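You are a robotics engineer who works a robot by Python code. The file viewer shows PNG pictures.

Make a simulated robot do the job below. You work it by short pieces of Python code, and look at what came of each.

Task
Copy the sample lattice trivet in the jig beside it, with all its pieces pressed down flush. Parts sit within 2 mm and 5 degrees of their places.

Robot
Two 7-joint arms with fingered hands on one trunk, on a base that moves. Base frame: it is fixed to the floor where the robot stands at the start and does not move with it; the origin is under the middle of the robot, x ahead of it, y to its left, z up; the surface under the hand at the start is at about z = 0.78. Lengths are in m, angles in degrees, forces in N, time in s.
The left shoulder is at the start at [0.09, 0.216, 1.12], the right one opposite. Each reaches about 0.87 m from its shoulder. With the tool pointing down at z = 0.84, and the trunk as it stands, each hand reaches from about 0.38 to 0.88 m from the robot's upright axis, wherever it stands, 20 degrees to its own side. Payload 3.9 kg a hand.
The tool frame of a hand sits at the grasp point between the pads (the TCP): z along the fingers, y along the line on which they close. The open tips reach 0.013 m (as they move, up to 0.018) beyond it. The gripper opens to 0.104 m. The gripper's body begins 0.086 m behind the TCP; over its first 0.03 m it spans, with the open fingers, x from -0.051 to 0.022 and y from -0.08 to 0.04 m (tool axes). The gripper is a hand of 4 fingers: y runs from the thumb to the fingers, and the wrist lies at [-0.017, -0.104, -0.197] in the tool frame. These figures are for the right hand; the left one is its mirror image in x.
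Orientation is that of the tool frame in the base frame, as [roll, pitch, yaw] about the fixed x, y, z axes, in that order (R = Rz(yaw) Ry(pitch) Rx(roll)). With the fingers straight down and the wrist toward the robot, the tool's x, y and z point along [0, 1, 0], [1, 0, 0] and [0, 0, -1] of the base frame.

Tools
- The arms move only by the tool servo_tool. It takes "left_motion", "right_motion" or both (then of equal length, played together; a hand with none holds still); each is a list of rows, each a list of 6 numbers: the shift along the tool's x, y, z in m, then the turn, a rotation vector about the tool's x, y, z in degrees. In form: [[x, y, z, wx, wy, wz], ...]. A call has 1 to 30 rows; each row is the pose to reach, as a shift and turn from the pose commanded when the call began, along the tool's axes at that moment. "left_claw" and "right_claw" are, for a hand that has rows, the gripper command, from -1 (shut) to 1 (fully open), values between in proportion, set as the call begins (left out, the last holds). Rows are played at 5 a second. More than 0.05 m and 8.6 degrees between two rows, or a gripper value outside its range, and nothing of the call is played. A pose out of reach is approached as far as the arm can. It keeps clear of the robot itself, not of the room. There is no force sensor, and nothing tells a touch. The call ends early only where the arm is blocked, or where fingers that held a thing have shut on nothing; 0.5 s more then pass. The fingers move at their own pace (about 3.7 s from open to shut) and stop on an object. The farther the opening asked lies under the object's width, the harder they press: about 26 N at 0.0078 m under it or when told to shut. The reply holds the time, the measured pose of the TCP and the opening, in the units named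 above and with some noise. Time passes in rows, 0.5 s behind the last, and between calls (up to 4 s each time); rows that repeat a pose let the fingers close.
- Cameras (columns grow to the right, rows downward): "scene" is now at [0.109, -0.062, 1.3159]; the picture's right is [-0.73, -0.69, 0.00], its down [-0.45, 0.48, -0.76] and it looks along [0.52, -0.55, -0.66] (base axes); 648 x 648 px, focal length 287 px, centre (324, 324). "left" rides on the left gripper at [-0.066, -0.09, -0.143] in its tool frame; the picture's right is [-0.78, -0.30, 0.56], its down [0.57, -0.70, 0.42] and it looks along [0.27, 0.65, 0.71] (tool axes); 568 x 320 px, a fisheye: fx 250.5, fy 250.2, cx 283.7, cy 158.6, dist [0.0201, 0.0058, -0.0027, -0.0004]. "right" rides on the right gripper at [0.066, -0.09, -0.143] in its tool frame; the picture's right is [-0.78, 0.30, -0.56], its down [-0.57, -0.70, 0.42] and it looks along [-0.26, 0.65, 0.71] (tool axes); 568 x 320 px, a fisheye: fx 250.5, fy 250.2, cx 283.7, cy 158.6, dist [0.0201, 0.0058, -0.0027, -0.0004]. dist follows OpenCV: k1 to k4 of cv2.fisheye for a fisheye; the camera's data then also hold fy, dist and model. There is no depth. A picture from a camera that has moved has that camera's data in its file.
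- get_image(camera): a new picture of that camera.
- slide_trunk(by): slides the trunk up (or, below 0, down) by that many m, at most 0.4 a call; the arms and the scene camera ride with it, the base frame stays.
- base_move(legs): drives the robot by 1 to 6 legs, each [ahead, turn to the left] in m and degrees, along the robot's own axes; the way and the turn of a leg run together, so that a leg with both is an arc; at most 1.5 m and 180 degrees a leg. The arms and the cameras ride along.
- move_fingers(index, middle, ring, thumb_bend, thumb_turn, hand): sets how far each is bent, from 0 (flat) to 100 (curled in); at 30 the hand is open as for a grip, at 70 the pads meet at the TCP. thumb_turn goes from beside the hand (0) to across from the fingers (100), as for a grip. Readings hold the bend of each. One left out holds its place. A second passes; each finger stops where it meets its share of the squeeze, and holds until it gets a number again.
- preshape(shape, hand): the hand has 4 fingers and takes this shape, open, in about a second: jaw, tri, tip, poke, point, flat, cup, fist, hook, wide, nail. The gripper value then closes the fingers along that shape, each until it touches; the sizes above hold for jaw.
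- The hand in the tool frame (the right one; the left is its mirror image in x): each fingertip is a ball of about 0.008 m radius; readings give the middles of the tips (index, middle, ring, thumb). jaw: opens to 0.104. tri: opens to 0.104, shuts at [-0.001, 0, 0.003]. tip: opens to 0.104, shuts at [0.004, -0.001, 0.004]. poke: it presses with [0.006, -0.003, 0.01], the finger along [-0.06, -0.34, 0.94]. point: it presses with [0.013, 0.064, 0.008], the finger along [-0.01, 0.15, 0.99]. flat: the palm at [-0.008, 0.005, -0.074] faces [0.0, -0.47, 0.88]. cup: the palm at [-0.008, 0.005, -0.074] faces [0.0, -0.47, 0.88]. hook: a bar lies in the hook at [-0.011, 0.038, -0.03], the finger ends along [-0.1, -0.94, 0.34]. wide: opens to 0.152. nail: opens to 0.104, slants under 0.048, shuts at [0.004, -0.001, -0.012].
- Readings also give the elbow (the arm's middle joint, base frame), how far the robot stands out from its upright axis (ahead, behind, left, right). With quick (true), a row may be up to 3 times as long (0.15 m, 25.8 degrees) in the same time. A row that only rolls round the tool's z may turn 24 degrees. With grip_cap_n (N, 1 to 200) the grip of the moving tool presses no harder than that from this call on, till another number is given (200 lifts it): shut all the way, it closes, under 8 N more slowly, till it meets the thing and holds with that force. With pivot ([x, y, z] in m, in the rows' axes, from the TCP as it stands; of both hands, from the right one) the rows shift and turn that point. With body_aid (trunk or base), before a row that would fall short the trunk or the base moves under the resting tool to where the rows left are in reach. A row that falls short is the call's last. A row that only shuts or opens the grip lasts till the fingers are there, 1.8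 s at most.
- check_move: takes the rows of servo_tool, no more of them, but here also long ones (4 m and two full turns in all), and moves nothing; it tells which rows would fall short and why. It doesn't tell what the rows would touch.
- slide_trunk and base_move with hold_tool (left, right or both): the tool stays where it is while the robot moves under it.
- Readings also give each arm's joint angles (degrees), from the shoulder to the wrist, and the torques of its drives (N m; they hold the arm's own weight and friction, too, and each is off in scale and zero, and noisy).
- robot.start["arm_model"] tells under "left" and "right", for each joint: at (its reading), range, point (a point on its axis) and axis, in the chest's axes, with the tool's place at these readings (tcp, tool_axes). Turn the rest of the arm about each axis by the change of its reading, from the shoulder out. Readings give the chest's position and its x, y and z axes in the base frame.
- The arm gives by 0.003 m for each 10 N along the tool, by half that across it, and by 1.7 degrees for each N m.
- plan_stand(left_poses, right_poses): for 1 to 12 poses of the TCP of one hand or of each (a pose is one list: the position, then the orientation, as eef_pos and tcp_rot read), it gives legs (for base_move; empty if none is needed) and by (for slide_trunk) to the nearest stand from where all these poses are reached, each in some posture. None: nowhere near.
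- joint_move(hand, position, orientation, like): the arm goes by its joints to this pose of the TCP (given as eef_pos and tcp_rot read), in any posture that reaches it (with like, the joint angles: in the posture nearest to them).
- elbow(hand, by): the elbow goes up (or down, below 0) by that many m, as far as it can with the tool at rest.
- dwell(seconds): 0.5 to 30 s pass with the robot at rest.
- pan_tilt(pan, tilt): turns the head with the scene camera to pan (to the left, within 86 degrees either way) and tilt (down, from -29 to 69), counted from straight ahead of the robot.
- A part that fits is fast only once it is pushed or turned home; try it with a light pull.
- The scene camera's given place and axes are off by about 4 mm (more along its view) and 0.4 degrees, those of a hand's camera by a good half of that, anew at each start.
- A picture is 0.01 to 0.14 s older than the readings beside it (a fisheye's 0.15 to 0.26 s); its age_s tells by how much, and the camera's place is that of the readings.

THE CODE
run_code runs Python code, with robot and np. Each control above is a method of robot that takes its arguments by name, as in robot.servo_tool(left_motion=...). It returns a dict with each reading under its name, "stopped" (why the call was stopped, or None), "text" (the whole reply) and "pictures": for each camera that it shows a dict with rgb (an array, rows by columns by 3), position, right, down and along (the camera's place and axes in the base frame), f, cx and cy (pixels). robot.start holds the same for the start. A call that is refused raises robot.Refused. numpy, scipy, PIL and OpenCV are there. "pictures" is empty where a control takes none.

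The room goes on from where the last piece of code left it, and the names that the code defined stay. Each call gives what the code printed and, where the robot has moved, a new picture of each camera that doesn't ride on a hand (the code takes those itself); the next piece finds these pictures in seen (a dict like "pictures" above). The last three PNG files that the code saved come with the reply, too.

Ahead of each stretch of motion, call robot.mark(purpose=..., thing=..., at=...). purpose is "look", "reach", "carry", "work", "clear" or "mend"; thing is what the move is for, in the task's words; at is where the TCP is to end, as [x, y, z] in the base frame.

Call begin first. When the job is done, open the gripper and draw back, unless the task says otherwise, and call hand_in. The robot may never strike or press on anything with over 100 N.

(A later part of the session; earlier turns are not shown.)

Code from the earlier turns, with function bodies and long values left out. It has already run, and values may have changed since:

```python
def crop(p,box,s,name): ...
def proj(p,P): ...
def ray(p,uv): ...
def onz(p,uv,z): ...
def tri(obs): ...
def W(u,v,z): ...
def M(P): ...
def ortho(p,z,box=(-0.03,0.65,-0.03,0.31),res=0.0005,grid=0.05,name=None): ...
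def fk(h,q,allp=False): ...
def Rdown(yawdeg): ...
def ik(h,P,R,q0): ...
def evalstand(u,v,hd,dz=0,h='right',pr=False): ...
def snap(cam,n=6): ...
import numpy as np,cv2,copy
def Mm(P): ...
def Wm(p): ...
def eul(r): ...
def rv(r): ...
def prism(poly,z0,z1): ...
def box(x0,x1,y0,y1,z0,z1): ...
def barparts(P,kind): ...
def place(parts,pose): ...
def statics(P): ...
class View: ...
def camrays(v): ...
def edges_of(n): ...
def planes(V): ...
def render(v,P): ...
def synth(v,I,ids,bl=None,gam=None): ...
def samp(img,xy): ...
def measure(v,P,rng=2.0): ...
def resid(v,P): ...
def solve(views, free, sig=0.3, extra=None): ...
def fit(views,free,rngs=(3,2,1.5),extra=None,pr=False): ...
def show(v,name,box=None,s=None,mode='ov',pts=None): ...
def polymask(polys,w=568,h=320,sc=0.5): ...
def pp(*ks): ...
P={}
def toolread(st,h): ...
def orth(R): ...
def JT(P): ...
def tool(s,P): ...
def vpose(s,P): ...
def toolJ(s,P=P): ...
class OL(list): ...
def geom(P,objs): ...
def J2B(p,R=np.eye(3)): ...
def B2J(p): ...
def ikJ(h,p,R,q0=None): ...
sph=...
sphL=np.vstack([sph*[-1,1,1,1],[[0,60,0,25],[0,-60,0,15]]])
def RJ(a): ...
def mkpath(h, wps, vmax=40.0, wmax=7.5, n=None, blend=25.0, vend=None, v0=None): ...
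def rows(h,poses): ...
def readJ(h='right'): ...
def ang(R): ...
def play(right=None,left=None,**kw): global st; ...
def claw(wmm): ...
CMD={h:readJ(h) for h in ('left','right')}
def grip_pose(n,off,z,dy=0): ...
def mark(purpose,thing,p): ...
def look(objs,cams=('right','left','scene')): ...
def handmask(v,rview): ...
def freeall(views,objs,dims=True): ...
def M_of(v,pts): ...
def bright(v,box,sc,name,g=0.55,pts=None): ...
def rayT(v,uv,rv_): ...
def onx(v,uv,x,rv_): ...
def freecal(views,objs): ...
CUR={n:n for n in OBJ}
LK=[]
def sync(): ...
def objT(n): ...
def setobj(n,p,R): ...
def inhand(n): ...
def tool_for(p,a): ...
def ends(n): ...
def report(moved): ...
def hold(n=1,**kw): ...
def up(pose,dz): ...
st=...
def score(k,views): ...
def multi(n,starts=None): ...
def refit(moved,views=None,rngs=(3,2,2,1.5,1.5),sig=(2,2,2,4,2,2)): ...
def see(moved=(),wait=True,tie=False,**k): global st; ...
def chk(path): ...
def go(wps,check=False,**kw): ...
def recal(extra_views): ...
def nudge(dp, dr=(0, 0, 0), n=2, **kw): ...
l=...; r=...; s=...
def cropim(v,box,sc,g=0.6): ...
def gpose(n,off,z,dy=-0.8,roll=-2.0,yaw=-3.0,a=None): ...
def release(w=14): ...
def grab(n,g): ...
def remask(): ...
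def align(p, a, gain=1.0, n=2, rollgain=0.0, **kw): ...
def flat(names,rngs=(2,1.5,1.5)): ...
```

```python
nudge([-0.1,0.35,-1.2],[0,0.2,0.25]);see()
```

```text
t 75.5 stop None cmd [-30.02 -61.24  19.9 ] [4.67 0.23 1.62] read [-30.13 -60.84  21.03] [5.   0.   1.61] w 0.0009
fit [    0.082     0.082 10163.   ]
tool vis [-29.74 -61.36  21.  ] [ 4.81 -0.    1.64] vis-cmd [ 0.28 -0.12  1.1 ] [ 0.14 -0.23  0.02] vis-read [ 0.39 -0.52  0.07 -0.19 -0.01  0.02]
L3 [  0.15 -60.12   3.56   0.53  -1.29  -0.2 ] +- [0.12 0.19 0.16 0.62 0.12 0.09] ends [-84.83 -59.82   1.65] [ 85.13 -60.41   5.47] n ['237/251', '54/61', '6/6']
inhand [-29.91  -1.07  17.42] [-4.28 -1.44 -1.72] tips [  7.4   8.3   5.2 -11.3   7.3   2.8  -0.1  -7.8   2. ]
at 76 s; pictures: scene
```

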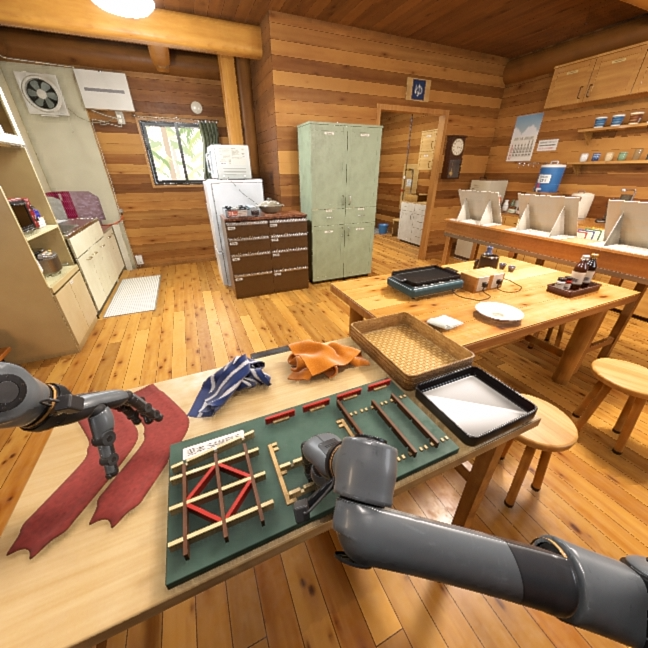

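```python
nudge([-0.2,0.25,0],[0,0,0.5]);see()
```

```text
t 76.6 stop None cmd [-30.21 -61.25  19.9 ] [4.67 0.23 2.12] read [-30.3  -60.7   20.93] [4.5  0.2  2.11] w 0.0009
fit [    0.082     0.082 10128.   ]
tool vis [-29.86 -61.27  20.98] [4.37 0.23 2.15] vis-cmd [ 0.35 -0.02  1.07] [-0.3  -0.01  0.03] vis-read [ 0.39 -0.48  0.04 -0.13  0.02  0.04]
L3 [ -0.07 -60.06   3.46   0.39  -1.16  -0.2 ] +- [0.11 0.19 0.16 0.59 0.12 0.09] ends [-85.05 -59.76   1.74] [ 84.92 -60.35   5.18] n ['235/251', '57/63', '3/3']
inhand [-29.89  -1.23  17.36] [-3.97 -1.56 -2.24] tips [  7.4   8.3   5.2 -11.3   7.3   2.8  -0.1  -7.8   2. ]
at 77 s; pictures: scene
```

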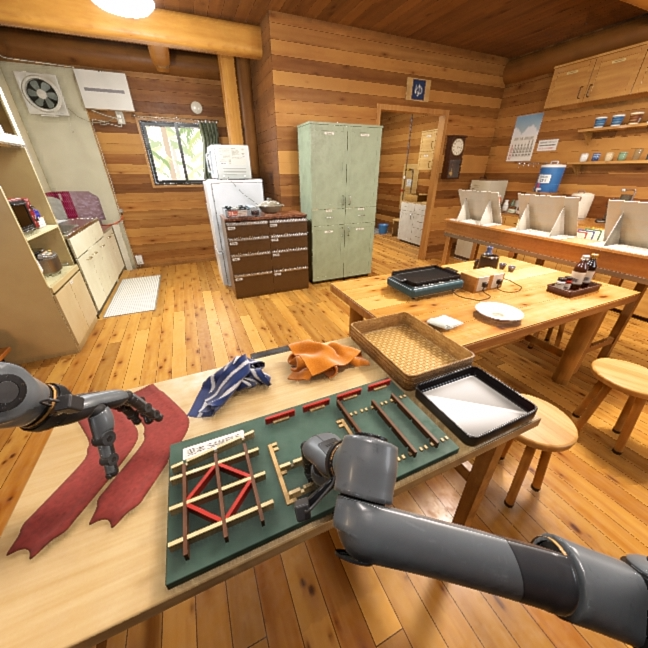

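```python
show(r,'a.png',(330,230,400,300),mode='both');show(r,'b.png',(330,230,400,300),mode='syn');show(l,'c.png',(480,50,568,180),mode='both')
```

```text
at 77 s; pictures: a.png, b.png, c.png
```

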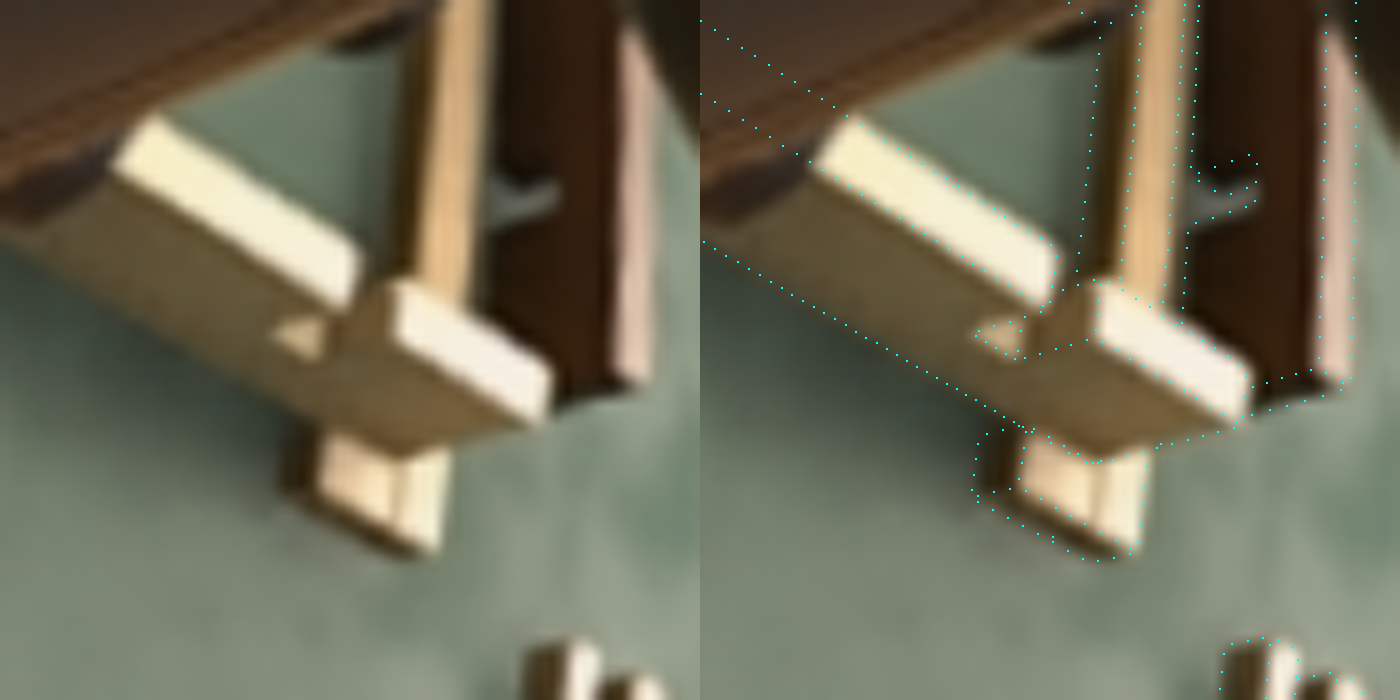

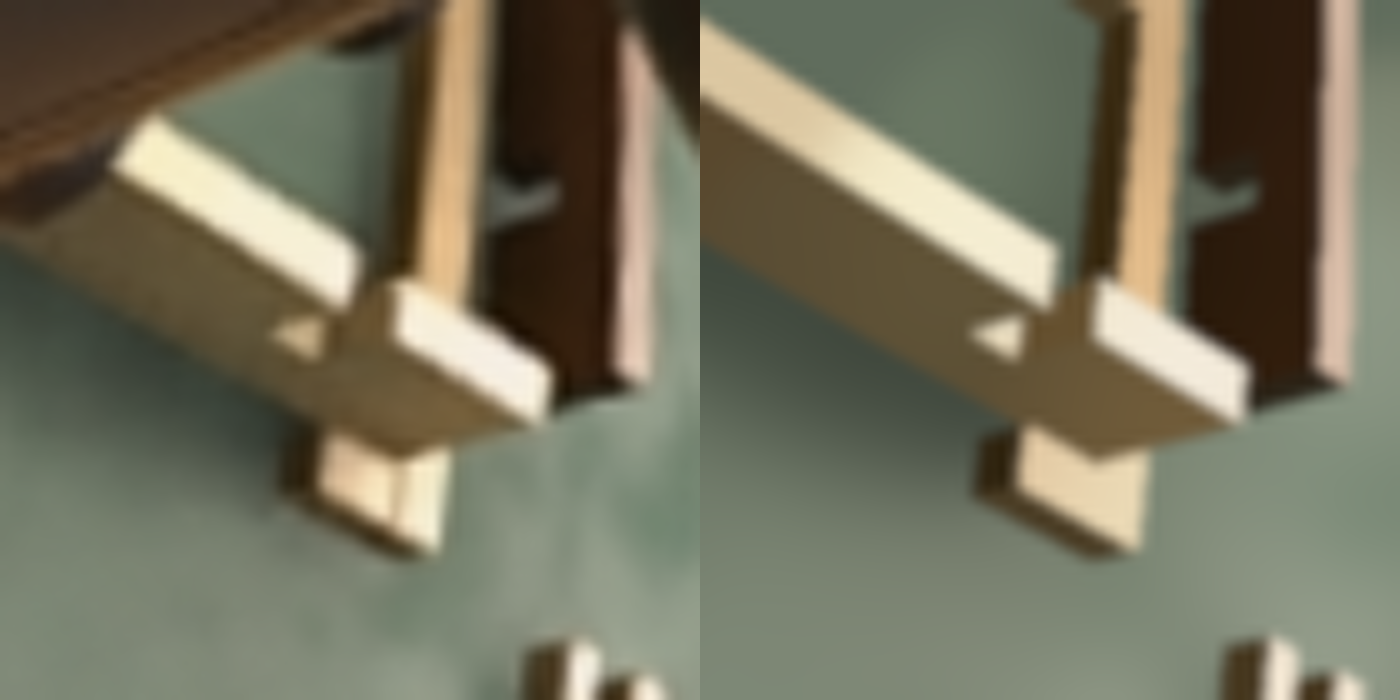

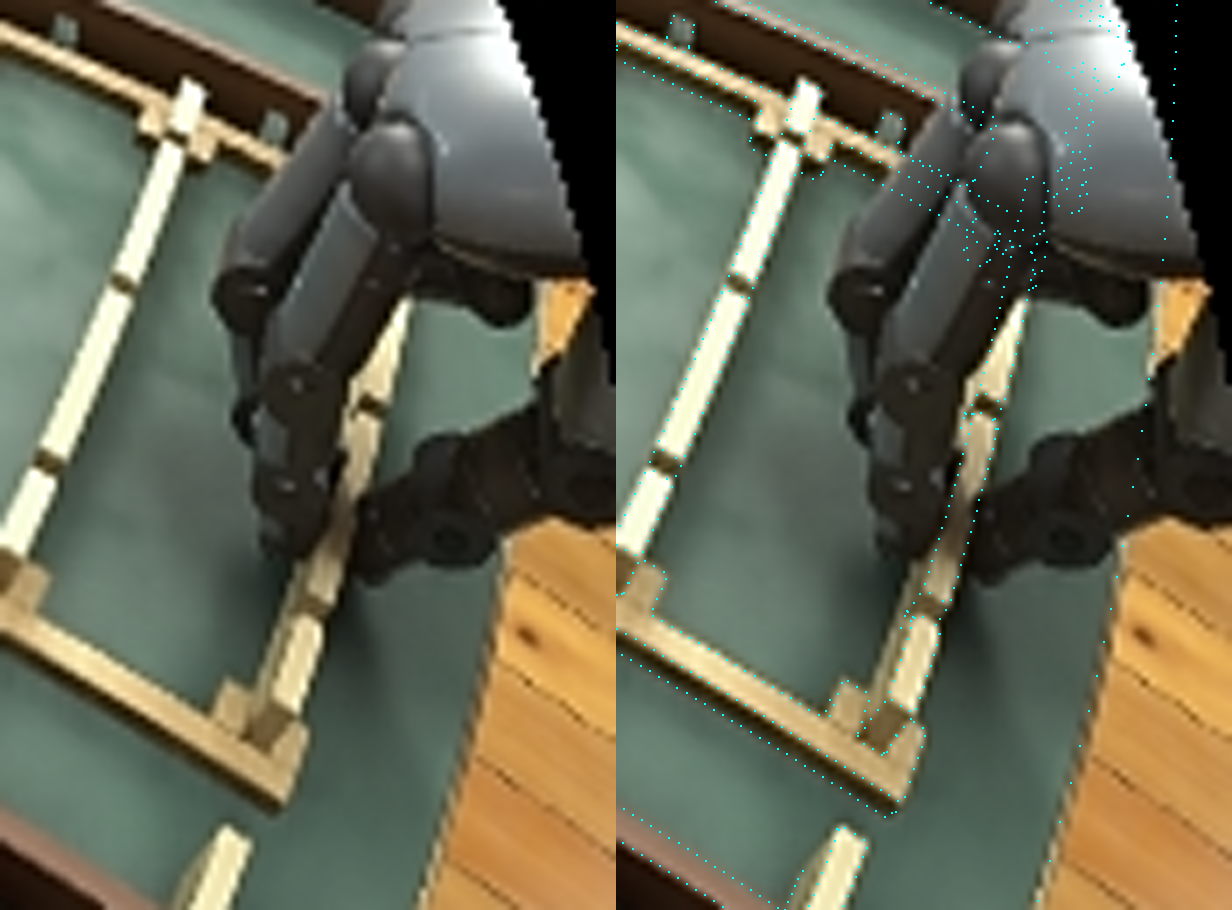

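```python
nudge([0,0.1,1.1],[0,-0.1,0.2]);see()
```

```text
t 77.6 stop None cmd [-30.24 -61.26  20.95] [4.67 0.13 2.32] read [-30.11 -60.62  21.53] [4.5  0.2  2.01] w 0.0009
fit [    0.08     0.08 10127.  ]
tool vis [-29.78 -61.12  21.76] [4.35 0.21 2.16] vis-cmd [0.45 0.13 0.81] [-0.32  0.07 -0.16] vis-read [-0.77 -0.21 -0.27 -0.15  0.01  0.05]
L3 [ -0.21 -60.07   4.     0.27  -0.84  -0.25] +- [0.11 0.18 0.16 0.58 0.12 0.09] ends [-85.2  -59.7    2.75] [ 84.78 -60.43   5.25] n ['236/249', '54/62', '7/7']
inhand [-29.65  -1.4   17.59] [-4.07 -1.24 -2.32] tips [  7.4   8.3   5.2 -11.3   7.3   2.8  -0.1  -7.8   2. ]
at 78 s; pictures: scene
```

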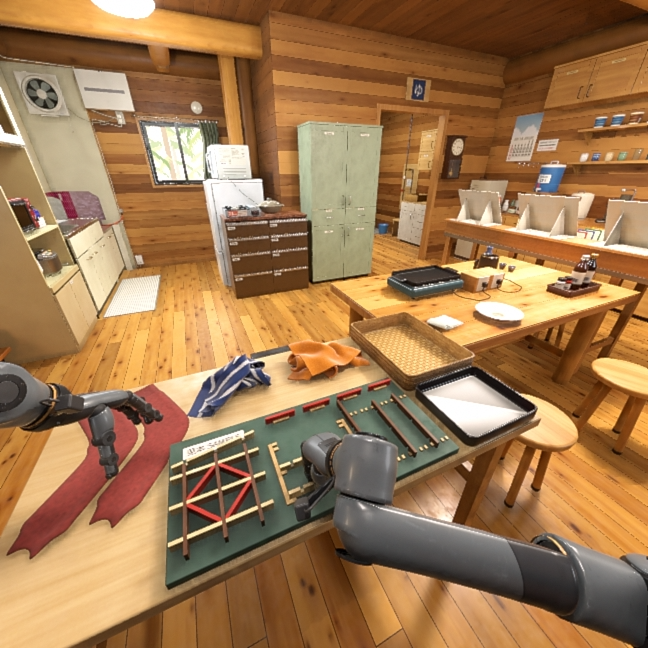

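```python
nudge([0,0.7,0.2],[0,0,0.1]);see()
```

```text
t 78.6 stop None cmd [-30.23 -60.61  21.15] [4.67 0.13 2.42] read [-28.89 -60.42  21.83] [4.5  0.2  2.11] w 0.001
fit [    0.082     0.082 10122.   ]
tool vis [-29.67 -60.6   21.6 ] [4.32 0.23 2.19] vis-cmd [0.56 0.01 0.44] [-0.35  0.08 -0.22] vis-read [-0.83 -0.3  -0.24 -0.18  0.02  0.08]
L3 [ -0.18 -59.84   3.62  -0.77  -0.55  -0.06] +- [0.11 0.21 0.16 0.67 0.12 0.09] ends [-85.18 -59.75   2.8 ] [ 84.81 -59.93   4.44] n ['233/251', '55/64', '5/5']
inhand [-29.57  -1.72  17.78] [-5.09 -0.94 -2.19] tips [  7.4   8.3   5.2 -11.3   7.3   2.8  -0.1  -7.8   2. ]
at 79 s; pictures: scene
```

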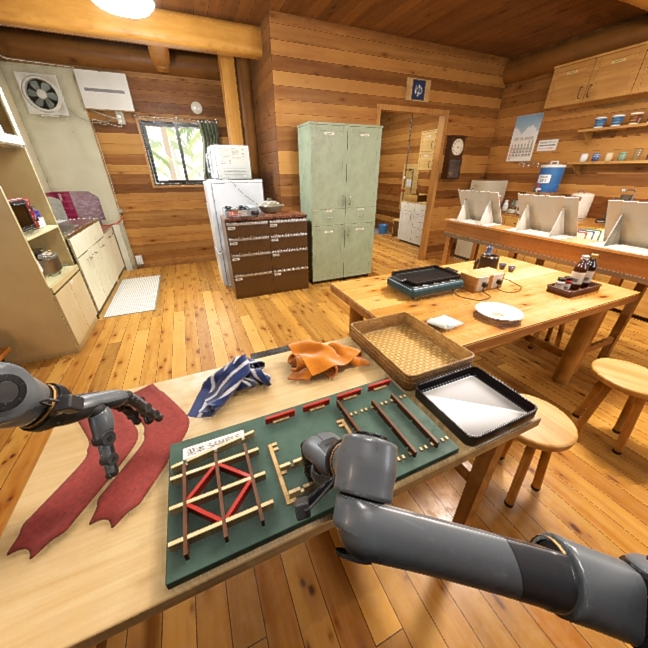

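```python
nudge([-1.0,-1.1,-3.7],[0.1,0.2,-0.6],n=3);see()
```

```text
t 80.2 stop None cmd [-31.18 -61.43  17.55] [4.78 0.32 1.82] read [-30.09 -60.94  18.53] [4.8  0.7  1.71] w 0.0009
fit [    0.08     0.08 10152.  ]
tool vis [-30.21 -61.49  18.62] [4.6  0.65 1.7 ] vis-cmd [ 0.97 -0.06  1.07] [-0.19  0.32 -0.11] vis-read [ 0.15 -0.43  0.09 -0.1  -0.05 -0.01]
L3 [ -0.43 -60.45   0.59  -0.2   -0.36  -0.03] +- [0.11 0.22 0.16 0.74 0.12 0.09] ends [-85.43 -60.41   0.06] [ 84.57 -60.49   1.13] n ['214/239', '60/70', '7/7']
inhand [-30.    -1.27  17.65] [-4.78 -1.14 -1.64] tips [  7.4   8.3   5.2 -11.3   7.3   2.8  -1.7  -8.3   2.4]
at 81 s; pictures: scene
```

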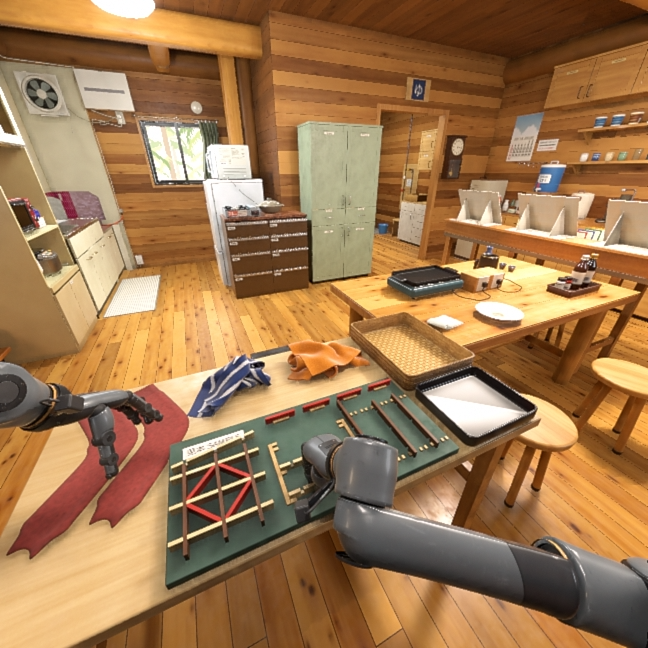

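```python
mark('clear','near light bar',up(CMD['right'],30)[0]);release();setobj('L3',[-0.45,-60.3,0],np.eye(3))
see(wait=False);flat(['L3']);sync()
g=gpose('L1',28,17.8,dy=-0.3,roll=-3.2,yaw=-1.5);mark('reach','light bar behind the sample',g[0])
def clearance(path):
    T,R=toolJ(l);S=sphL[:,:3]@R.T+T
    return min((np.linalg.norm(S[:,None]-(sph[:,:3]@Rr.T+p)[None],axis=2)-sphL[:,3:]-sph[:,3]).min() for p,Rr in path)
wp=[up(CMD['right'],32),up(g,32),up(g,18)];print(clearance(mkpath('right',wp)))
go(wp,check=True,blend=12);see();flat(['L1','L2','L3']);show(r,'a.png')
```

```text
t 82.1 stop None cmd [-31.18 -61.43  17.55] [4.78 0.32 1.82] read [-30.06 -60.49  16.83] [4.7  0.7  1.61] w 0.014
fit [    0.079     0.079 10188.   ]
tool vis [-30.6  -61.35  18.45] [4.61 0.67 1.67] vis-cmd [0.58 0.08 0.89] [-0.18  0.34 -0.14] vis-read [-0.54 -0.86  1.61 -0.09 -0.03  0.06]
tool vis [-30.59 -61.31  18.46] [4.6  0.67 1.69] vis-cmd [0.59 0.12 0.91] [-0.19  0.34 -0.13] vis-read [-0.53 -0.82  1.63 -0.1  -0.03  0.07]
L3 [ -0.4  -60.13   0.     0.     0.     0.06] +- [0.1  0.07 0.   0.   0.   0.06] ends [-85.4  -60.21   0.  ] [ 84.6  -60.05   0.  ] n ['221/237', '64/70', '7/7']
68.98745304011058
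t 84.5 stop None cmd [-171.27  102.11   35.8 ] [ 3.2  -0.08  9.6 ] read [-172.11  101.75   36.33] [ 3.5  -0.5   9.71] w 0.0141
fit [   0.09    0.09 7062.  ]
tool vis [-171.29  101.78   36.19] [ 3.44 -0.54  9.72] vis-cmd [-0.02 -0.33  0.39] [ 0.31 -0.41  0.13] vis-read [ 0.82  0.02 -0.14 -0.04 -0.15  0.01]
tool vis [-171.28  101.77   36.22] [ 3.46 -0.53  9.72] vis-cmd [-0.01 -0.33  0.42] [ 0.33 -0.39  0.13] vis-read [ 0.83  0.02 -0.11 -0.02 -0.13  0.01]
L1 [-199.06   98.58    0.      0.      0.      8.13] +- [0.1  0.07 0.   0.   0.   0.08] ends [-283.21   86.57    0.  ] [-114.91  110.6     0.  ] n ['262/308', '149/201', '71/145']
L2 [-0.53 -0.19  0.    0.    0.   -0.  ] +- [1. 1. 0. 0. 0. 1.] ends [-85.53  -0.18   0.  ] [84.47 -0.19  0.  ] n ['0/0', '0/0', '0/33']
L3 [ -0.62 -60.12   0.     0.     0.     0.08] +- [0.36 0.21 0.   0.   0.   0.18] ends [-85.62 -60.23   0.  ] [ 84.38 -60.01   0.  ] n ['0/0', '42/87', '41/84']
at 85 s; pictures: scene, a.png
```

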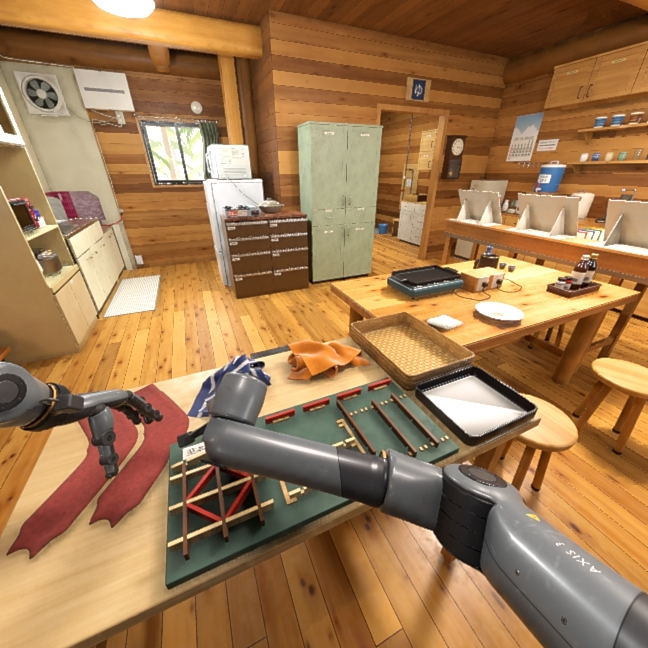

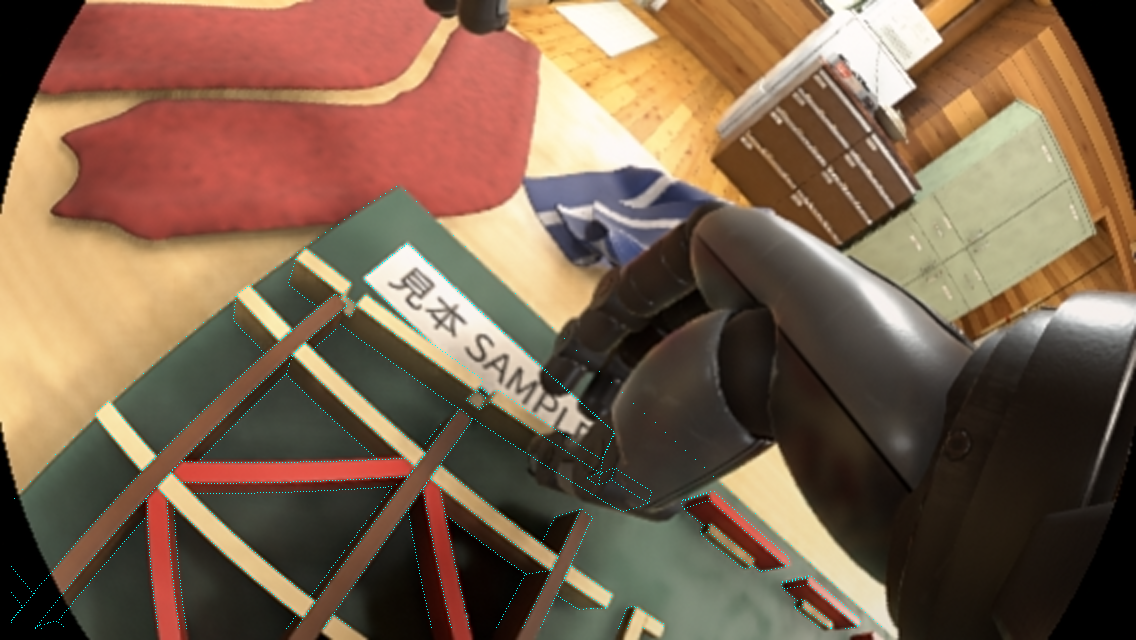

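```python
VS=(r,l);setobj('L3',[-0.42,-60.13,0],eul([0,0,0.06]))
bright(r,(60,190,260,320),6,'b.png',g=0.8)
grab('L1',g)
tg=tool_for([0,60,0],0);mark('carry','light bar to the far slot',tg[0])
go([(CMD['right'][0]+[0,2,34],CMD['right'][1]),up(tg,34),up(tg,11)],check=True,blend=10);see();show(r,'a.png')
```

```text
t 85.9 stop None cmd [-171.27  102.11   17.8 ] [ 3.2  -0.08  9.6 ] read [-171.59  103.07   18.43] [ 3.   -0.2   9.71] w 0.0141
t 87.4 stop None cmd [-171.27  102.11   17.8 ] [ 3.2  -0.08  9.6 ] read [-171.44  103.24   18.93] [ 3.1  -0.1   9.71] w 0.0002
fit [   0.091    0.091 6901.   ]
tool vis [-171.79  102.24   18.74] [ 3.03 -0.2   9.74] vis-cmd [-0.52  0.13  0.94] [-0.15 -0.15  0.14] vis-read [-0.35 -0.99 -0.19 -0.05 -0.11  0.03]
L1 [-198.8    99.      0.4    -1.15   -0.07    7.53] +- [0.11 0.22 0.3  0.49 0.31 0.2 ] ends [-283.07   87.87    0.29] [-114.54  110.13    0.51] n ['265/304', '143/195', '47/98']
inhand [27.24  0.41 18.29] [-4.18  0.01 -2.22] tips [  6.7   7.5   4.2 -11.4   7.    3.7   0.2  -8.3   2.1]
t 89.7 stop None cmd [27.23 59.31 29.3 ] [ 4.18 -0.17  2.21] read [26.3  59.76 28.83] [4.2  0.1  2.21] w 0.0002
fit [   0.084    0.084 9577.   ]
tool vis [26.09 59.56 28.95] [4.11 0.09 2.25] vis-cmd [-1.14  0.25 -0.35] [-0.08  0.26  0.04] vis-read [ 0.14 -0.27 -0.18 -0.09 -0.02  0.04]
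L1 [-1.06 60.23 10.41 -1.04 -0.66 -0.64] +- [0.08 0.17 0.22 0.3  0.22 0.15] ends [-86.05  61.18   9.43] [83.93 59.28 11.38] n ['322/327', '95/104', '68/79']
inhand [27.08  0.4  18.66] [-5.15 -0.95 -2.83] tips [  6.7   7.5   4.2 -11.4   7.    3.7   0.2  -8.3   2.1]
at 90 s; pictures: scene, b.png, a.png
```

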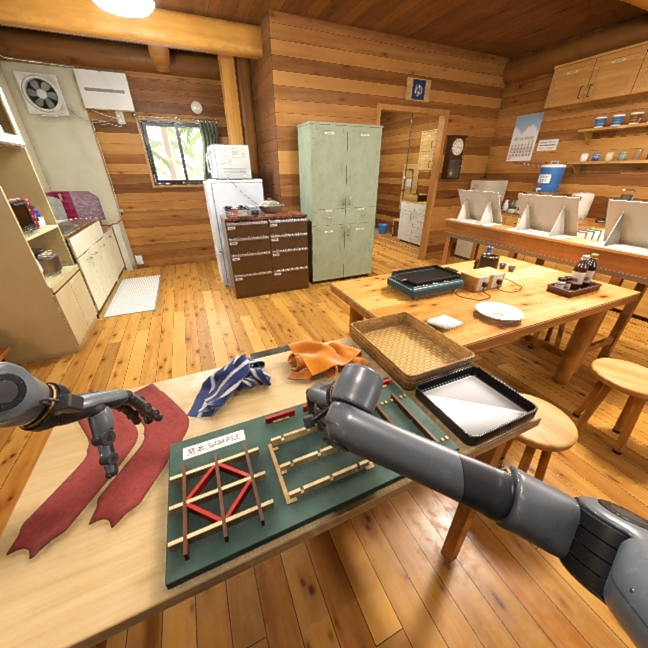

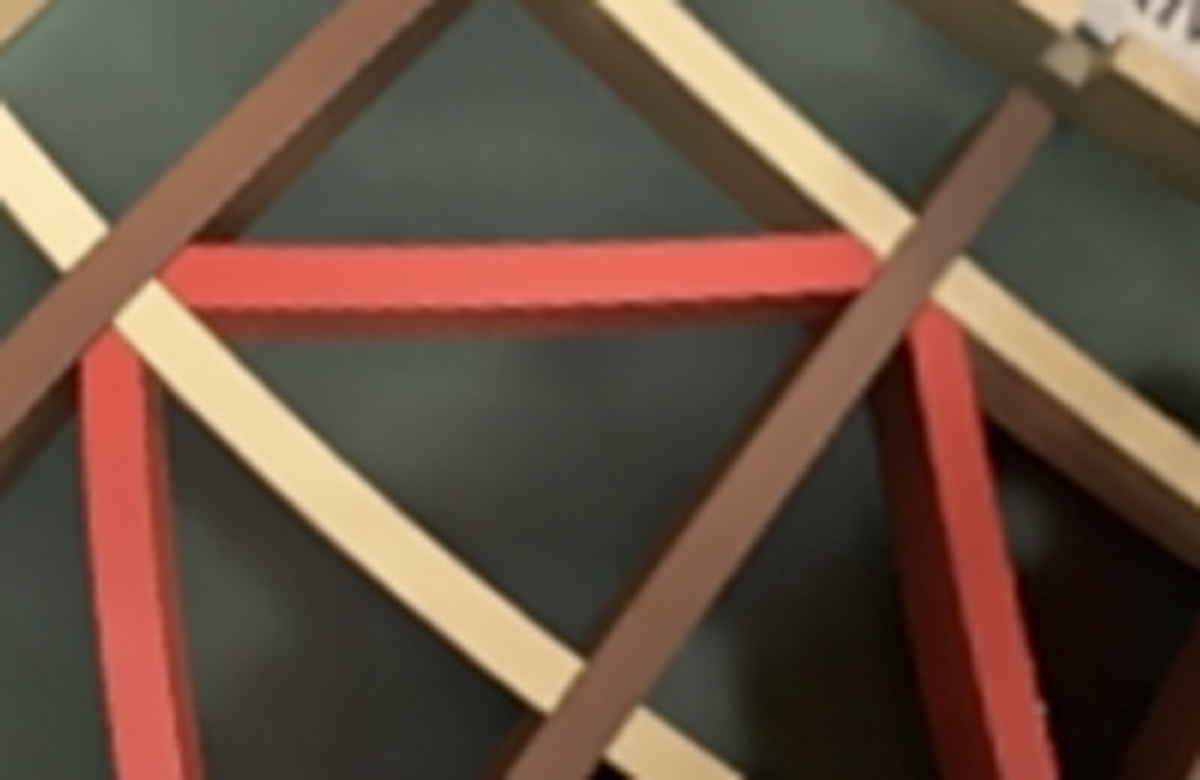

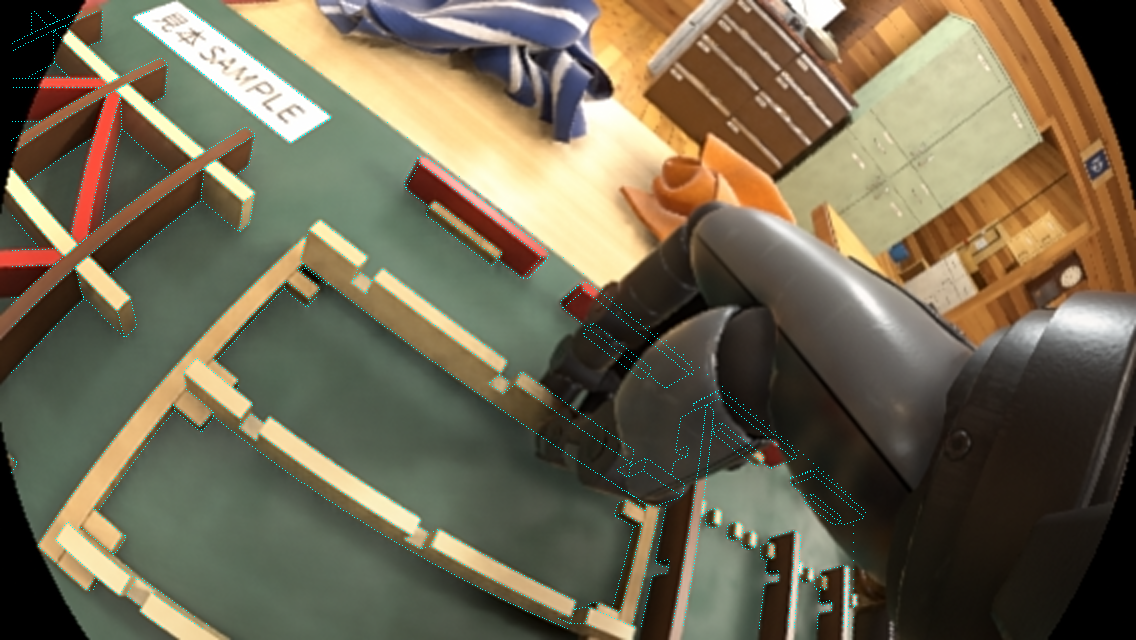

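```python
flat(['L2','L3'])
align([0,60,8.2],0,gain=0.75,rollgain=0.7);see()
```

```text
tool vis [26.1  59.56 28.95] [4.11 0.09 2.25] vis-cmd [-1.13  0.25 -0.35] [-0.08  0.26  0.04] vis-read [ 0.15 -0.27 -0.18 -0.09 -0.01  0.04]
L2 [-0.49 -0.19  0.    0.    0.   -0.02] +- [0.08 0.04 0.   0.   0.   0.03] ends [-85.49  -0.16   0.  ] [84.51 -0.22  0.  ] n ['501/534', '113/118', '93/172']
L3 [ -0.3  -60.15   0.     0.     0.     0.04] +- [0.09 0.08 0.   0.   0.   0.08] ends [-85.3  -60.22   0.  ] [ 84.7  -60.09   0.  ] n ['141/142', '165/179', '139/193']
inhand [27.09  0.4  18.66] [-5.14 -0.95 -2.83] tips [  6.7   7.5   4.2 -11.4   7.    3.7   0.2  -8.3   2.1]
t 91.0 stop None cmd [28.19 59.19 26.85] [4.75 0.29 2.7 ] read [26.07 60.31 26.33] [4.5  0.6  2.61] w 0.0002
fit [   0.085    0.085 9580.   ]
tool vis [26.36 59.7  25.97] [4.36 0.53 2.75] vis-cmd [-1.83  0.51 -0.88] [-0.4   0.22  0.05] vis-read [ 0.29 -0.61 -0.26 -0.13 -0.08  0.14]
L1 [-0.96 60.22  7.66 -0.75 -0.15 -0.11] +- [0.08 0.17 0.22 0.33 0.22 0.15] ends [-85.96  60.39   7.44] [84.04 60.05  7.89] n ['321/326', '98/107', '71/80']
inhand [27.09  0.41 18.65] [-5.09 -0.89 -2.8 ] tips [  6.7   7.5   4.2 -11.4   7.    3.7   0.2  -8.3   2.1]
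at 92 s; pictures: scene
```

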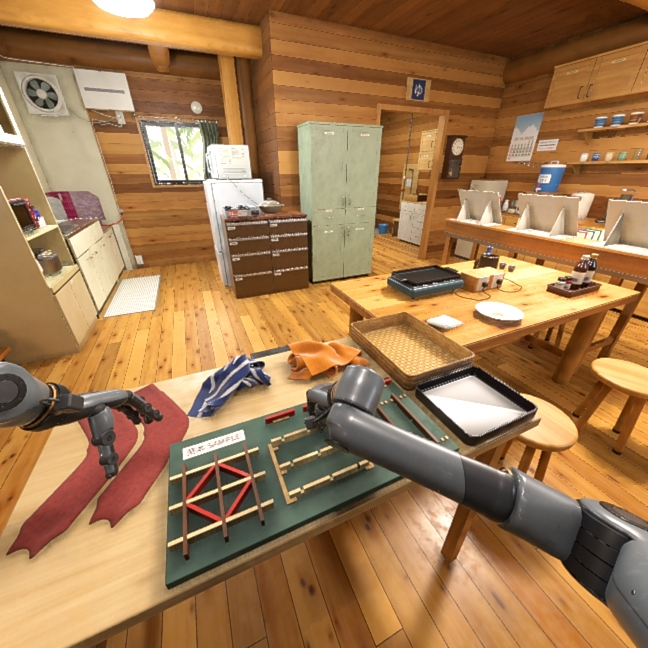

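```python
nudge([0.85,-0.15,-0.5]);see()
```

```text
t 92.0 stop None cmd [29.04 59.04 26.35] [4.75 0.29 2.7 ] read [27.29 60.51 25.73] [4.5  0.5  2.61] w 0.0002
fit [   0.084    0.085 9543.   ]
tool vis [27.26 59.43 25.75] [4.37 0.53 2.75] vis-cmd [-1.78  0.39 -0.6 ] [-0.39  0.22  0.06] vis-read [-0.03 -1.09  0.02 -0.13 -0.08  0.14]
L1 [-0.06 59.97  7.4  -0.74 -0.18 -0.13] +- [0.08 0.18 0.22 0.34 0.21 0.15] ends [-85.06  60.17   7.14] [84.94 59.77  7.67] n ['320/324', '93/101', '71/80']
inhand [27.09  0.43 18.69] [-5.08 -0.92 -2.82] tips [  6.7   7.5   4.2 -11.4   7.    3.7   0.2  -8.3   2.1]
at 93 s; pictures: scene
```

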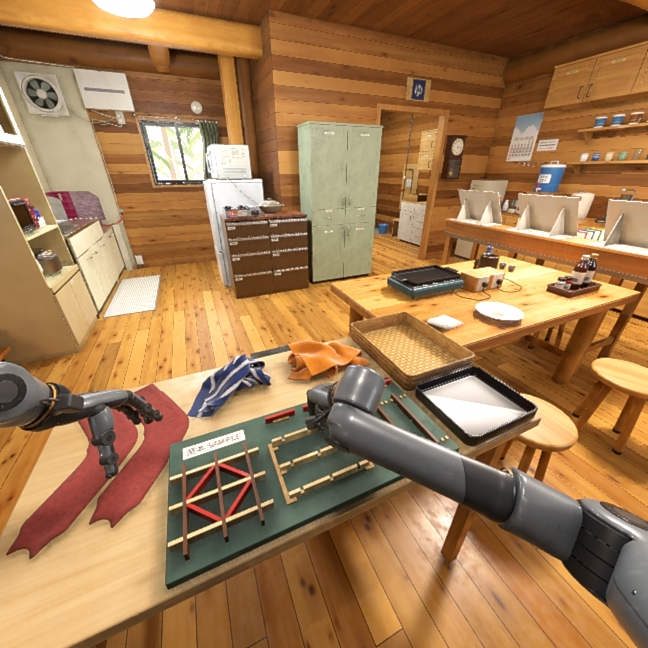

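```python
nudge([0.1,0,-3.2]);see()
if max(e[2] for e in ends('L1'))<5.2:
    q=P[CUR['L1']];nudge([-0.9-q[0],59.6-q[1],-q[2]],[0.3,0,0.05],n=3);see()
```

```text
t 93.4 stop None cmd [29.14 59.04 23.15] [4.75 0.29 2.7 ] read [27.75 59.95 22.73] [4.5  0.5  2.71] w 0.0002
fit [   0.083    0.083 9535.   ]
tool vis [27.56 59.6  22.09] [4.39 0.5  2.78] vis-cmd [-1.58  0.56 -1.06] [-0.37  0.19  0.08] vis-read [-0.24 -0.48 -0.64 -0.11 -0.    0.06]
L1 [ 0.26 59.99  3.5   0.03 -0.91 -0.02] +- [0.08 0.18 0.23 0.35 0.23 0.16] ends [-84.73  60.03   2.15] [85.25 59.96  4.85] n ['314/319', '90/100', '67/75']
inhand [27.08  0.27 18.91] [-4.33 -1.62 -2.68] tips [  7.2   7.5   3.4 -11.4   7.    3.7   0.2  -8.3   2.1]
t 94.6 stop None cmd [27.98 58.57 19.65] [5.05 0.28 2.75] read [27.97 59.17 18.53] [5.   0.2  2.51] w 0.0002
fit [   0.087    0.087 9493.   ]
tool vis [27.47 59.3  19.28] [4.86 0.23 2.73] vis-cmd [-0.51  0.72 -0.37] [-0.19 -0.05 -0.03] vis-read [-0.5   0.13  0.75 -0.14 -0.07  0.01]
L1 [ 0.16 60.02  1.07  0.89 -0.21 -0.02] +- [0.08 0.17 0.22 0.38 0.22 0.16] ends [-84.84  60.04   0.76] [85.15 59.99  1.37] n ['313/314', '112/121', '64/66']
inhand [27.18  0.46 18.43] [-3.96 -0.67 -2.69] tips [  7.2   7.5   3.4 -11.4   7.    3.7   0.2  -8.3   2.1]
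at 95 s; pictures: scene
```

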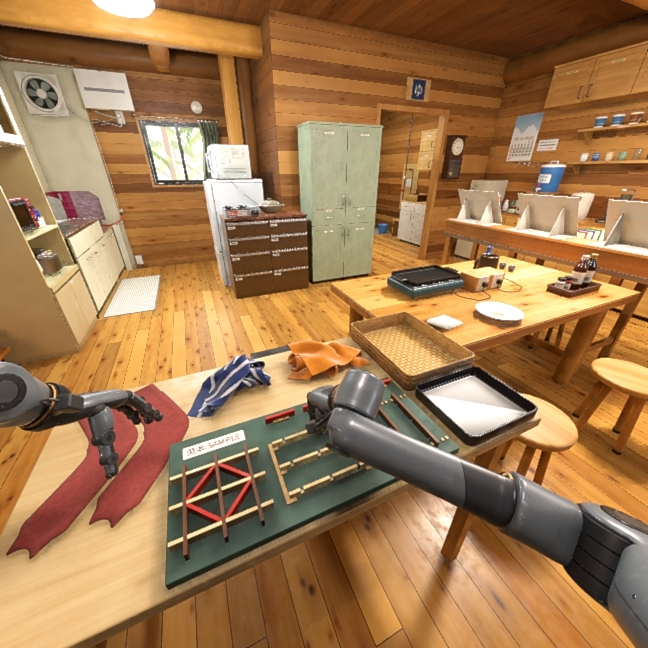

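```python
nudge([-1.0,-0.3,-0.7]);see()
```

```text
t 95.6 stop None cmd [26.98 58.27 18.95] [5.05 0.28 2.75] read [27.16 59.8  18.23] [5.   0.2  2.71] w 0.0002
fit [   0.086    0.086 9471.   ]
tool vis [27.27 59.28 18.3 ] [4.86 0.24 2.73] vis-cmd [ 0.29  1.01 -0.65] [-0.19 -0.05 -0.02] vis-read [ 0.11 -0.52  0.17 -0.14 -0.07  0.02]
L1 [-0.04 59.98  0.18  0.84 -0.24 -0.05] +- [0.09 0.18 0.22 0.42 0.22 0.16] ends [-85.04  60.05  -0.17] [84.96 59.91  0.53] n ['309/313', '110/117', '60/64']
inhand [27.17  0.45 18.34] [-4.   -0.71 -2.73] tips [  7.2   7.5   3.4 -11.4   7.    3.7   0.2  -8.3   2.1]
at 96 s; pictures: scene
```

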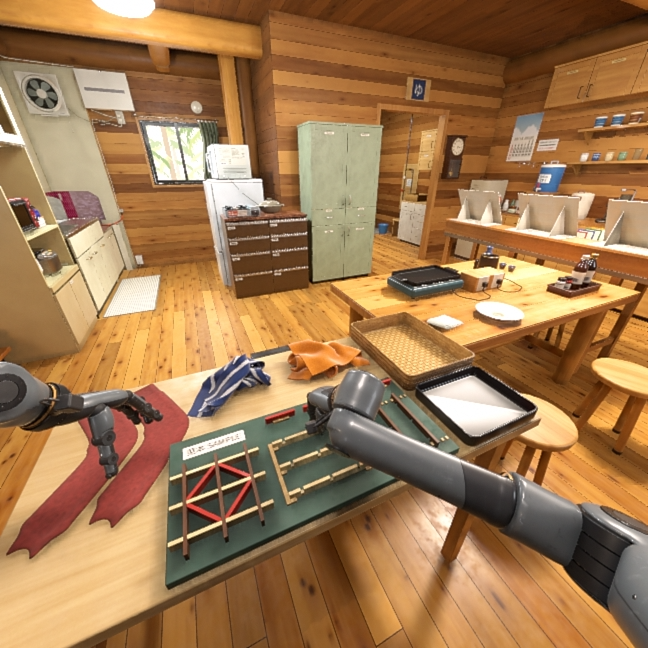

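```python
nudge([-0.8,-0.3,0.15]);see()
```

```text
t 96.8 stop None cmd [26.18 57.97 19.1 ] [5.05 0.28 2.75] read [26.91 60.13 18.43] [5.   0.2  2.61] w 0.0002
fit [   0.088    0.088 9465.   ]
tool vis [26.68 59.18 18.18] [4.87 0.2  2.69] vis-cmd [ 0.5   1.2  -0.92] [-0.17 -0.09 -0.06] vis-read [-0.27 -0.86 -0.25 -0.13 -0.01  0.08]
L1 [-0.54 59.95  0.05  0.87 -0.15 -0.04] +- [0.09 0.19 0.21 0.44 0.22 0.16] ends [-85.54  60.02  -0.18] [84.46 59.89  0.28] n ['305/313', '110/116', '59/65']
inhand [27.1   0.5  18.34] [-3.99 -0.59 -2.69] tips [  7.2   7.5   3.4 -11.4   7.    3.7   0.2  -8.3   2.1]
at 97 s; pictures: scene
```

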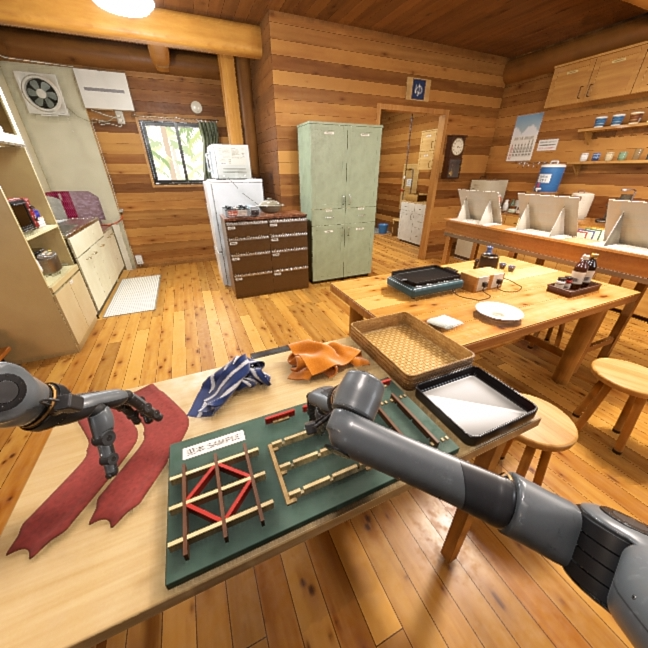

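```python
mark('clear','far light bar',up(CMD['right'],30)[0]);release();setobj('L1',[-0.5,59.9,0],np.eye(3))
see(wait=False);flat(['L1','L2','L3']);sync()
g=gpose('D1',-31,17.8,dy=-0.3,roll=-3.0,yaw=-2.6);mark('reach','dark bar in the rack',g[0])
go([up(CMD['right'],32),up(g,34),up(g,18)],check=True,blend=12);see();flat(['D1','D2']);print(st['right_joint angles'])
```

```text
t 98.8 stop None cmd [26.18 57.97 19.1 ] [5.05 0.28 2.75] read [27.45 58.62 18.73] [4.9  0.3  2.71] w 0.0141
fit [   0.093    0.093 9423.   ]
tool vis [25.87 58.02 17.93] [4.76 0.29 2.77] vis-cmd [-0.3   0.05 -1.17] [-0.29 -0.    0.02] vis-read [-1.58 -0.6  -0.8  -0.14 -0.02  0.06]
tool vis [25.89 58.05 17.96] [4.76 0.29 2.78] vis-cmd [-0.29  0.08 -1.14] [-0.29  0.    0.03] vis-read [-1.56 -0.57 -0.77 -0.14 -0.01  0.07]
L1 [-0.58 60.31  0.    0.    0.   -0.03] +- [0.08 0.08 0.   0.   0.   0.09] ends [-85.58  60.36   0.  ] [84.42 60.26  0.  ] n ['288/310', '117/121', '56/65']
L2 [-0.39 -0.17  0.    0.    0.   -0.01] +- [0.07 0.04 0.   0.   0.   0.03] ends [-85.39  -0.16   0.  ] [84.61 -0.18  0.  ] n ['539/568', '113/118', '87/172']
L3 [ -0.24 -60.17   0.     0.     0.     0.04] +- [0.09 0.09 0.   0.   0.   0.08] ends [-85.24 -60.22   0.  ] [ 84.76 -60.11   0.  ] n ['157/159', '167/181', '127/193']
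t 102.5 stop None cmd [185.44 -30.1   35.96] [ 3.   -0.14 92.49] read [186.19 -28.89  35.83] [ 3.   -0.4  92.31] w 0.0142
fit [   0.084    0.084 9339.   ]
tool vis [185.76 -29.07  36.5 ] [ 3.04 -0.49 92.3 ] vis-cmd [0.31 1.03 0.54] [ 0.35  0.06 -0.19] vis-read [-0.08 -0.24  0.57  0.09  0.04 -0.02]
tool vis [185.77 -29.04  36.41] [ 3.05 -0.5  92.29] vis-cmd [0.33 1.06 0.45] [ 0.36  0.07 -0.19] vis-read [-0.07 -0.21  0.48  0.1   0.06 -0.02]
D1 [185.4    0.99   0.     0.     0.    89.91] +- [0.08 0.14 0.19 0.82 0.21 0.06] ends [185.27 -84.01   0.  ] [185.53  85.99   0.  ] n ['232/241', '129/131', '66/72']
D2 [245.18   0.38   0.     0.     0.    89.8 ] +- [0.08 0.16 0.15 0.38 0.14 0.08] ends [244.88 -84.62   0.  ] [245.47  85.38   0.  ] n ['241/264', '86/91', '61/61']
[57.7, 44.9, -42.1, 72.2, 107.4, -94.3, -82.0]
at 103 s; pictures: scene
```

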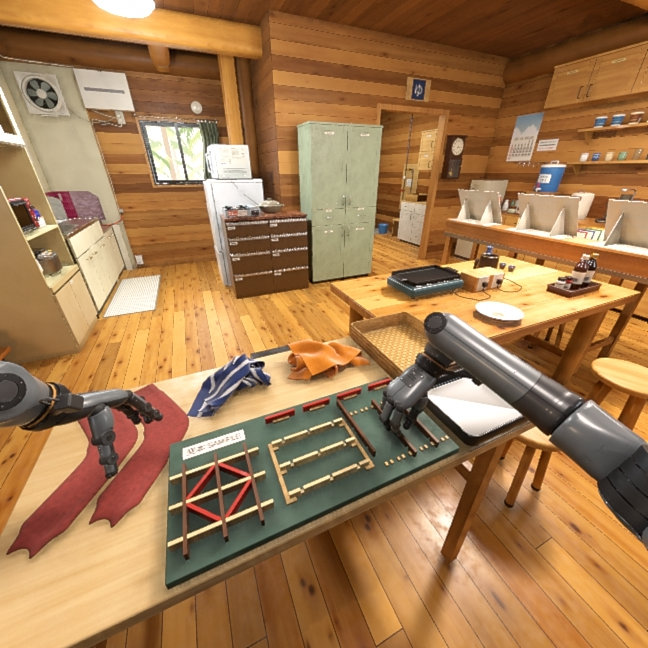

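```python
g=gpose('D1',-31,17.6,dy=-0.3,roll=-3.0,yaw=-2.6)
grab('D1',g)
tg=tool_for([-60.4,0,0],90);mark('carry','dark bar to the left notches',tg[0])
go([up(CMD['right'],40),up(tg,40),up(tg,24)],check=True,blend=10);see();flat(['L1','L2','L3']);show(r,'a.png')
```

```text
t 104.0 stop None cmd [185.65 -30.01  17.6 ] [ 3.   -0.14 92.51] read [185.06 -30.57  16.13] [ 3.3   0.   92.71] w 0.0142
t 105.5 stop None cmd [185.65 -30.01  17.6 ] [ 3.   -0.14 92.51] read [184.8  -30.47  15.73] [ 3.3   0.   92.71] w 0.0006
fit [   0.081    0.081 9330.   ]
tool vis [185.71 -30.91  16.09] [ 3.29 -0.   92.76] vis-cmd [ 0.06 -0.9  -1.51] [-0.15  0.28  0.25] vis-read [ 0.91 -0.45  0.35  0.   -0.01  0.04]
D1 [184.61   1.27   0.31   0.01  -0.21  89.96] +- [0.15 0.13 0.14 0.47 0.13 0.1 ] ends [184.55 -83.73  -0.01] [184.67  86.27   0.62] n ['222/232', '106/108', '61/66']
inhand [-32.2   -1.35  15.73] [-3.27 -0.37 -2.78] tips [  7.2   7.8   3.7 -10.9   8.2   3.3  -0.9  -7.8   3.7]
t 108.0 stop None cmd [-59.27 -32.13  39.9 ] [ 3.29  0.21 92.8 ] read [-60.07 -34.41  38.43] [ 3.3   0.5  92.81] w 0.0005
fit [   0.085    0.085 7279.   ]
tool vis [-59.77 -34.18  38.81] [ 3.32  0.57 92.77] vis-cmd [-0.5  -2.05 -1.08] [-0.36  0.01 -0.03] vis-read [ 0.33 -0.09  0.78 -0.07  0.02 -0.05]
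D1 [-60.94  -1.87  22.79  -0.26  -0.2   90.14] +- [0.13 0.12 0.1  0.46 0.09 0.07] ends [-60.74 -86.87  22.5 ] [-61.14  83.13  23.09] n ['241/244', '181/199', '35/39']
inhand [-32.49  -1.3   15.65] [-3.55 -0.92 -2.58] tips [  7.2   7.8   3.7 -10.9   8.2   3.3  -0.9  -7.8   3.7]
tool vis [-59.81 -34.11  38.75] [ 3.34  0.58 92.79] vis-cmd [-0.54 -1.98 -1.15] [-0.37  0.03 -0.01] vis-read [ 0.28 -0.02  0.71 -0.08  0.03 -0.02]
L1 [-0.41 60.29  0.    0.    0.   -0.03] +- [0.26 0.11 0.   0.   0.   0.12] ends [-85.41  60.33   0.  ] [84.59 60.24  0.  ] n ['117/124', '129/142', '8/28']
L2 [-0.28 -0.21  0.    0.    0.   -0.05] +- [0.17 0.11 0.   0.   0.   0.15] ends [-85.28  -0.13   0.  ] [84.72 -0.29  0.  ] n ['151/154', '20/37', '54/75']
L3 [ -0.36 -60.07   0.     0.     0.     0.11] +- [0.14 0.09 0.   0.   0.   0.07] ends [-85.36 -60.23   0.  ] [ 84.64 -59.92   0.  ] n ['245/311', '27/32', '124/177']
inhand [-32.42  -1.35  15.57] [-3.56 -0.93 -2.61] tips [  7.2   7.8   3.7 -10.9   8.2   3.3  -0.9  -7.8   3.7]
at 108 s; pictures: scene, a.png
```

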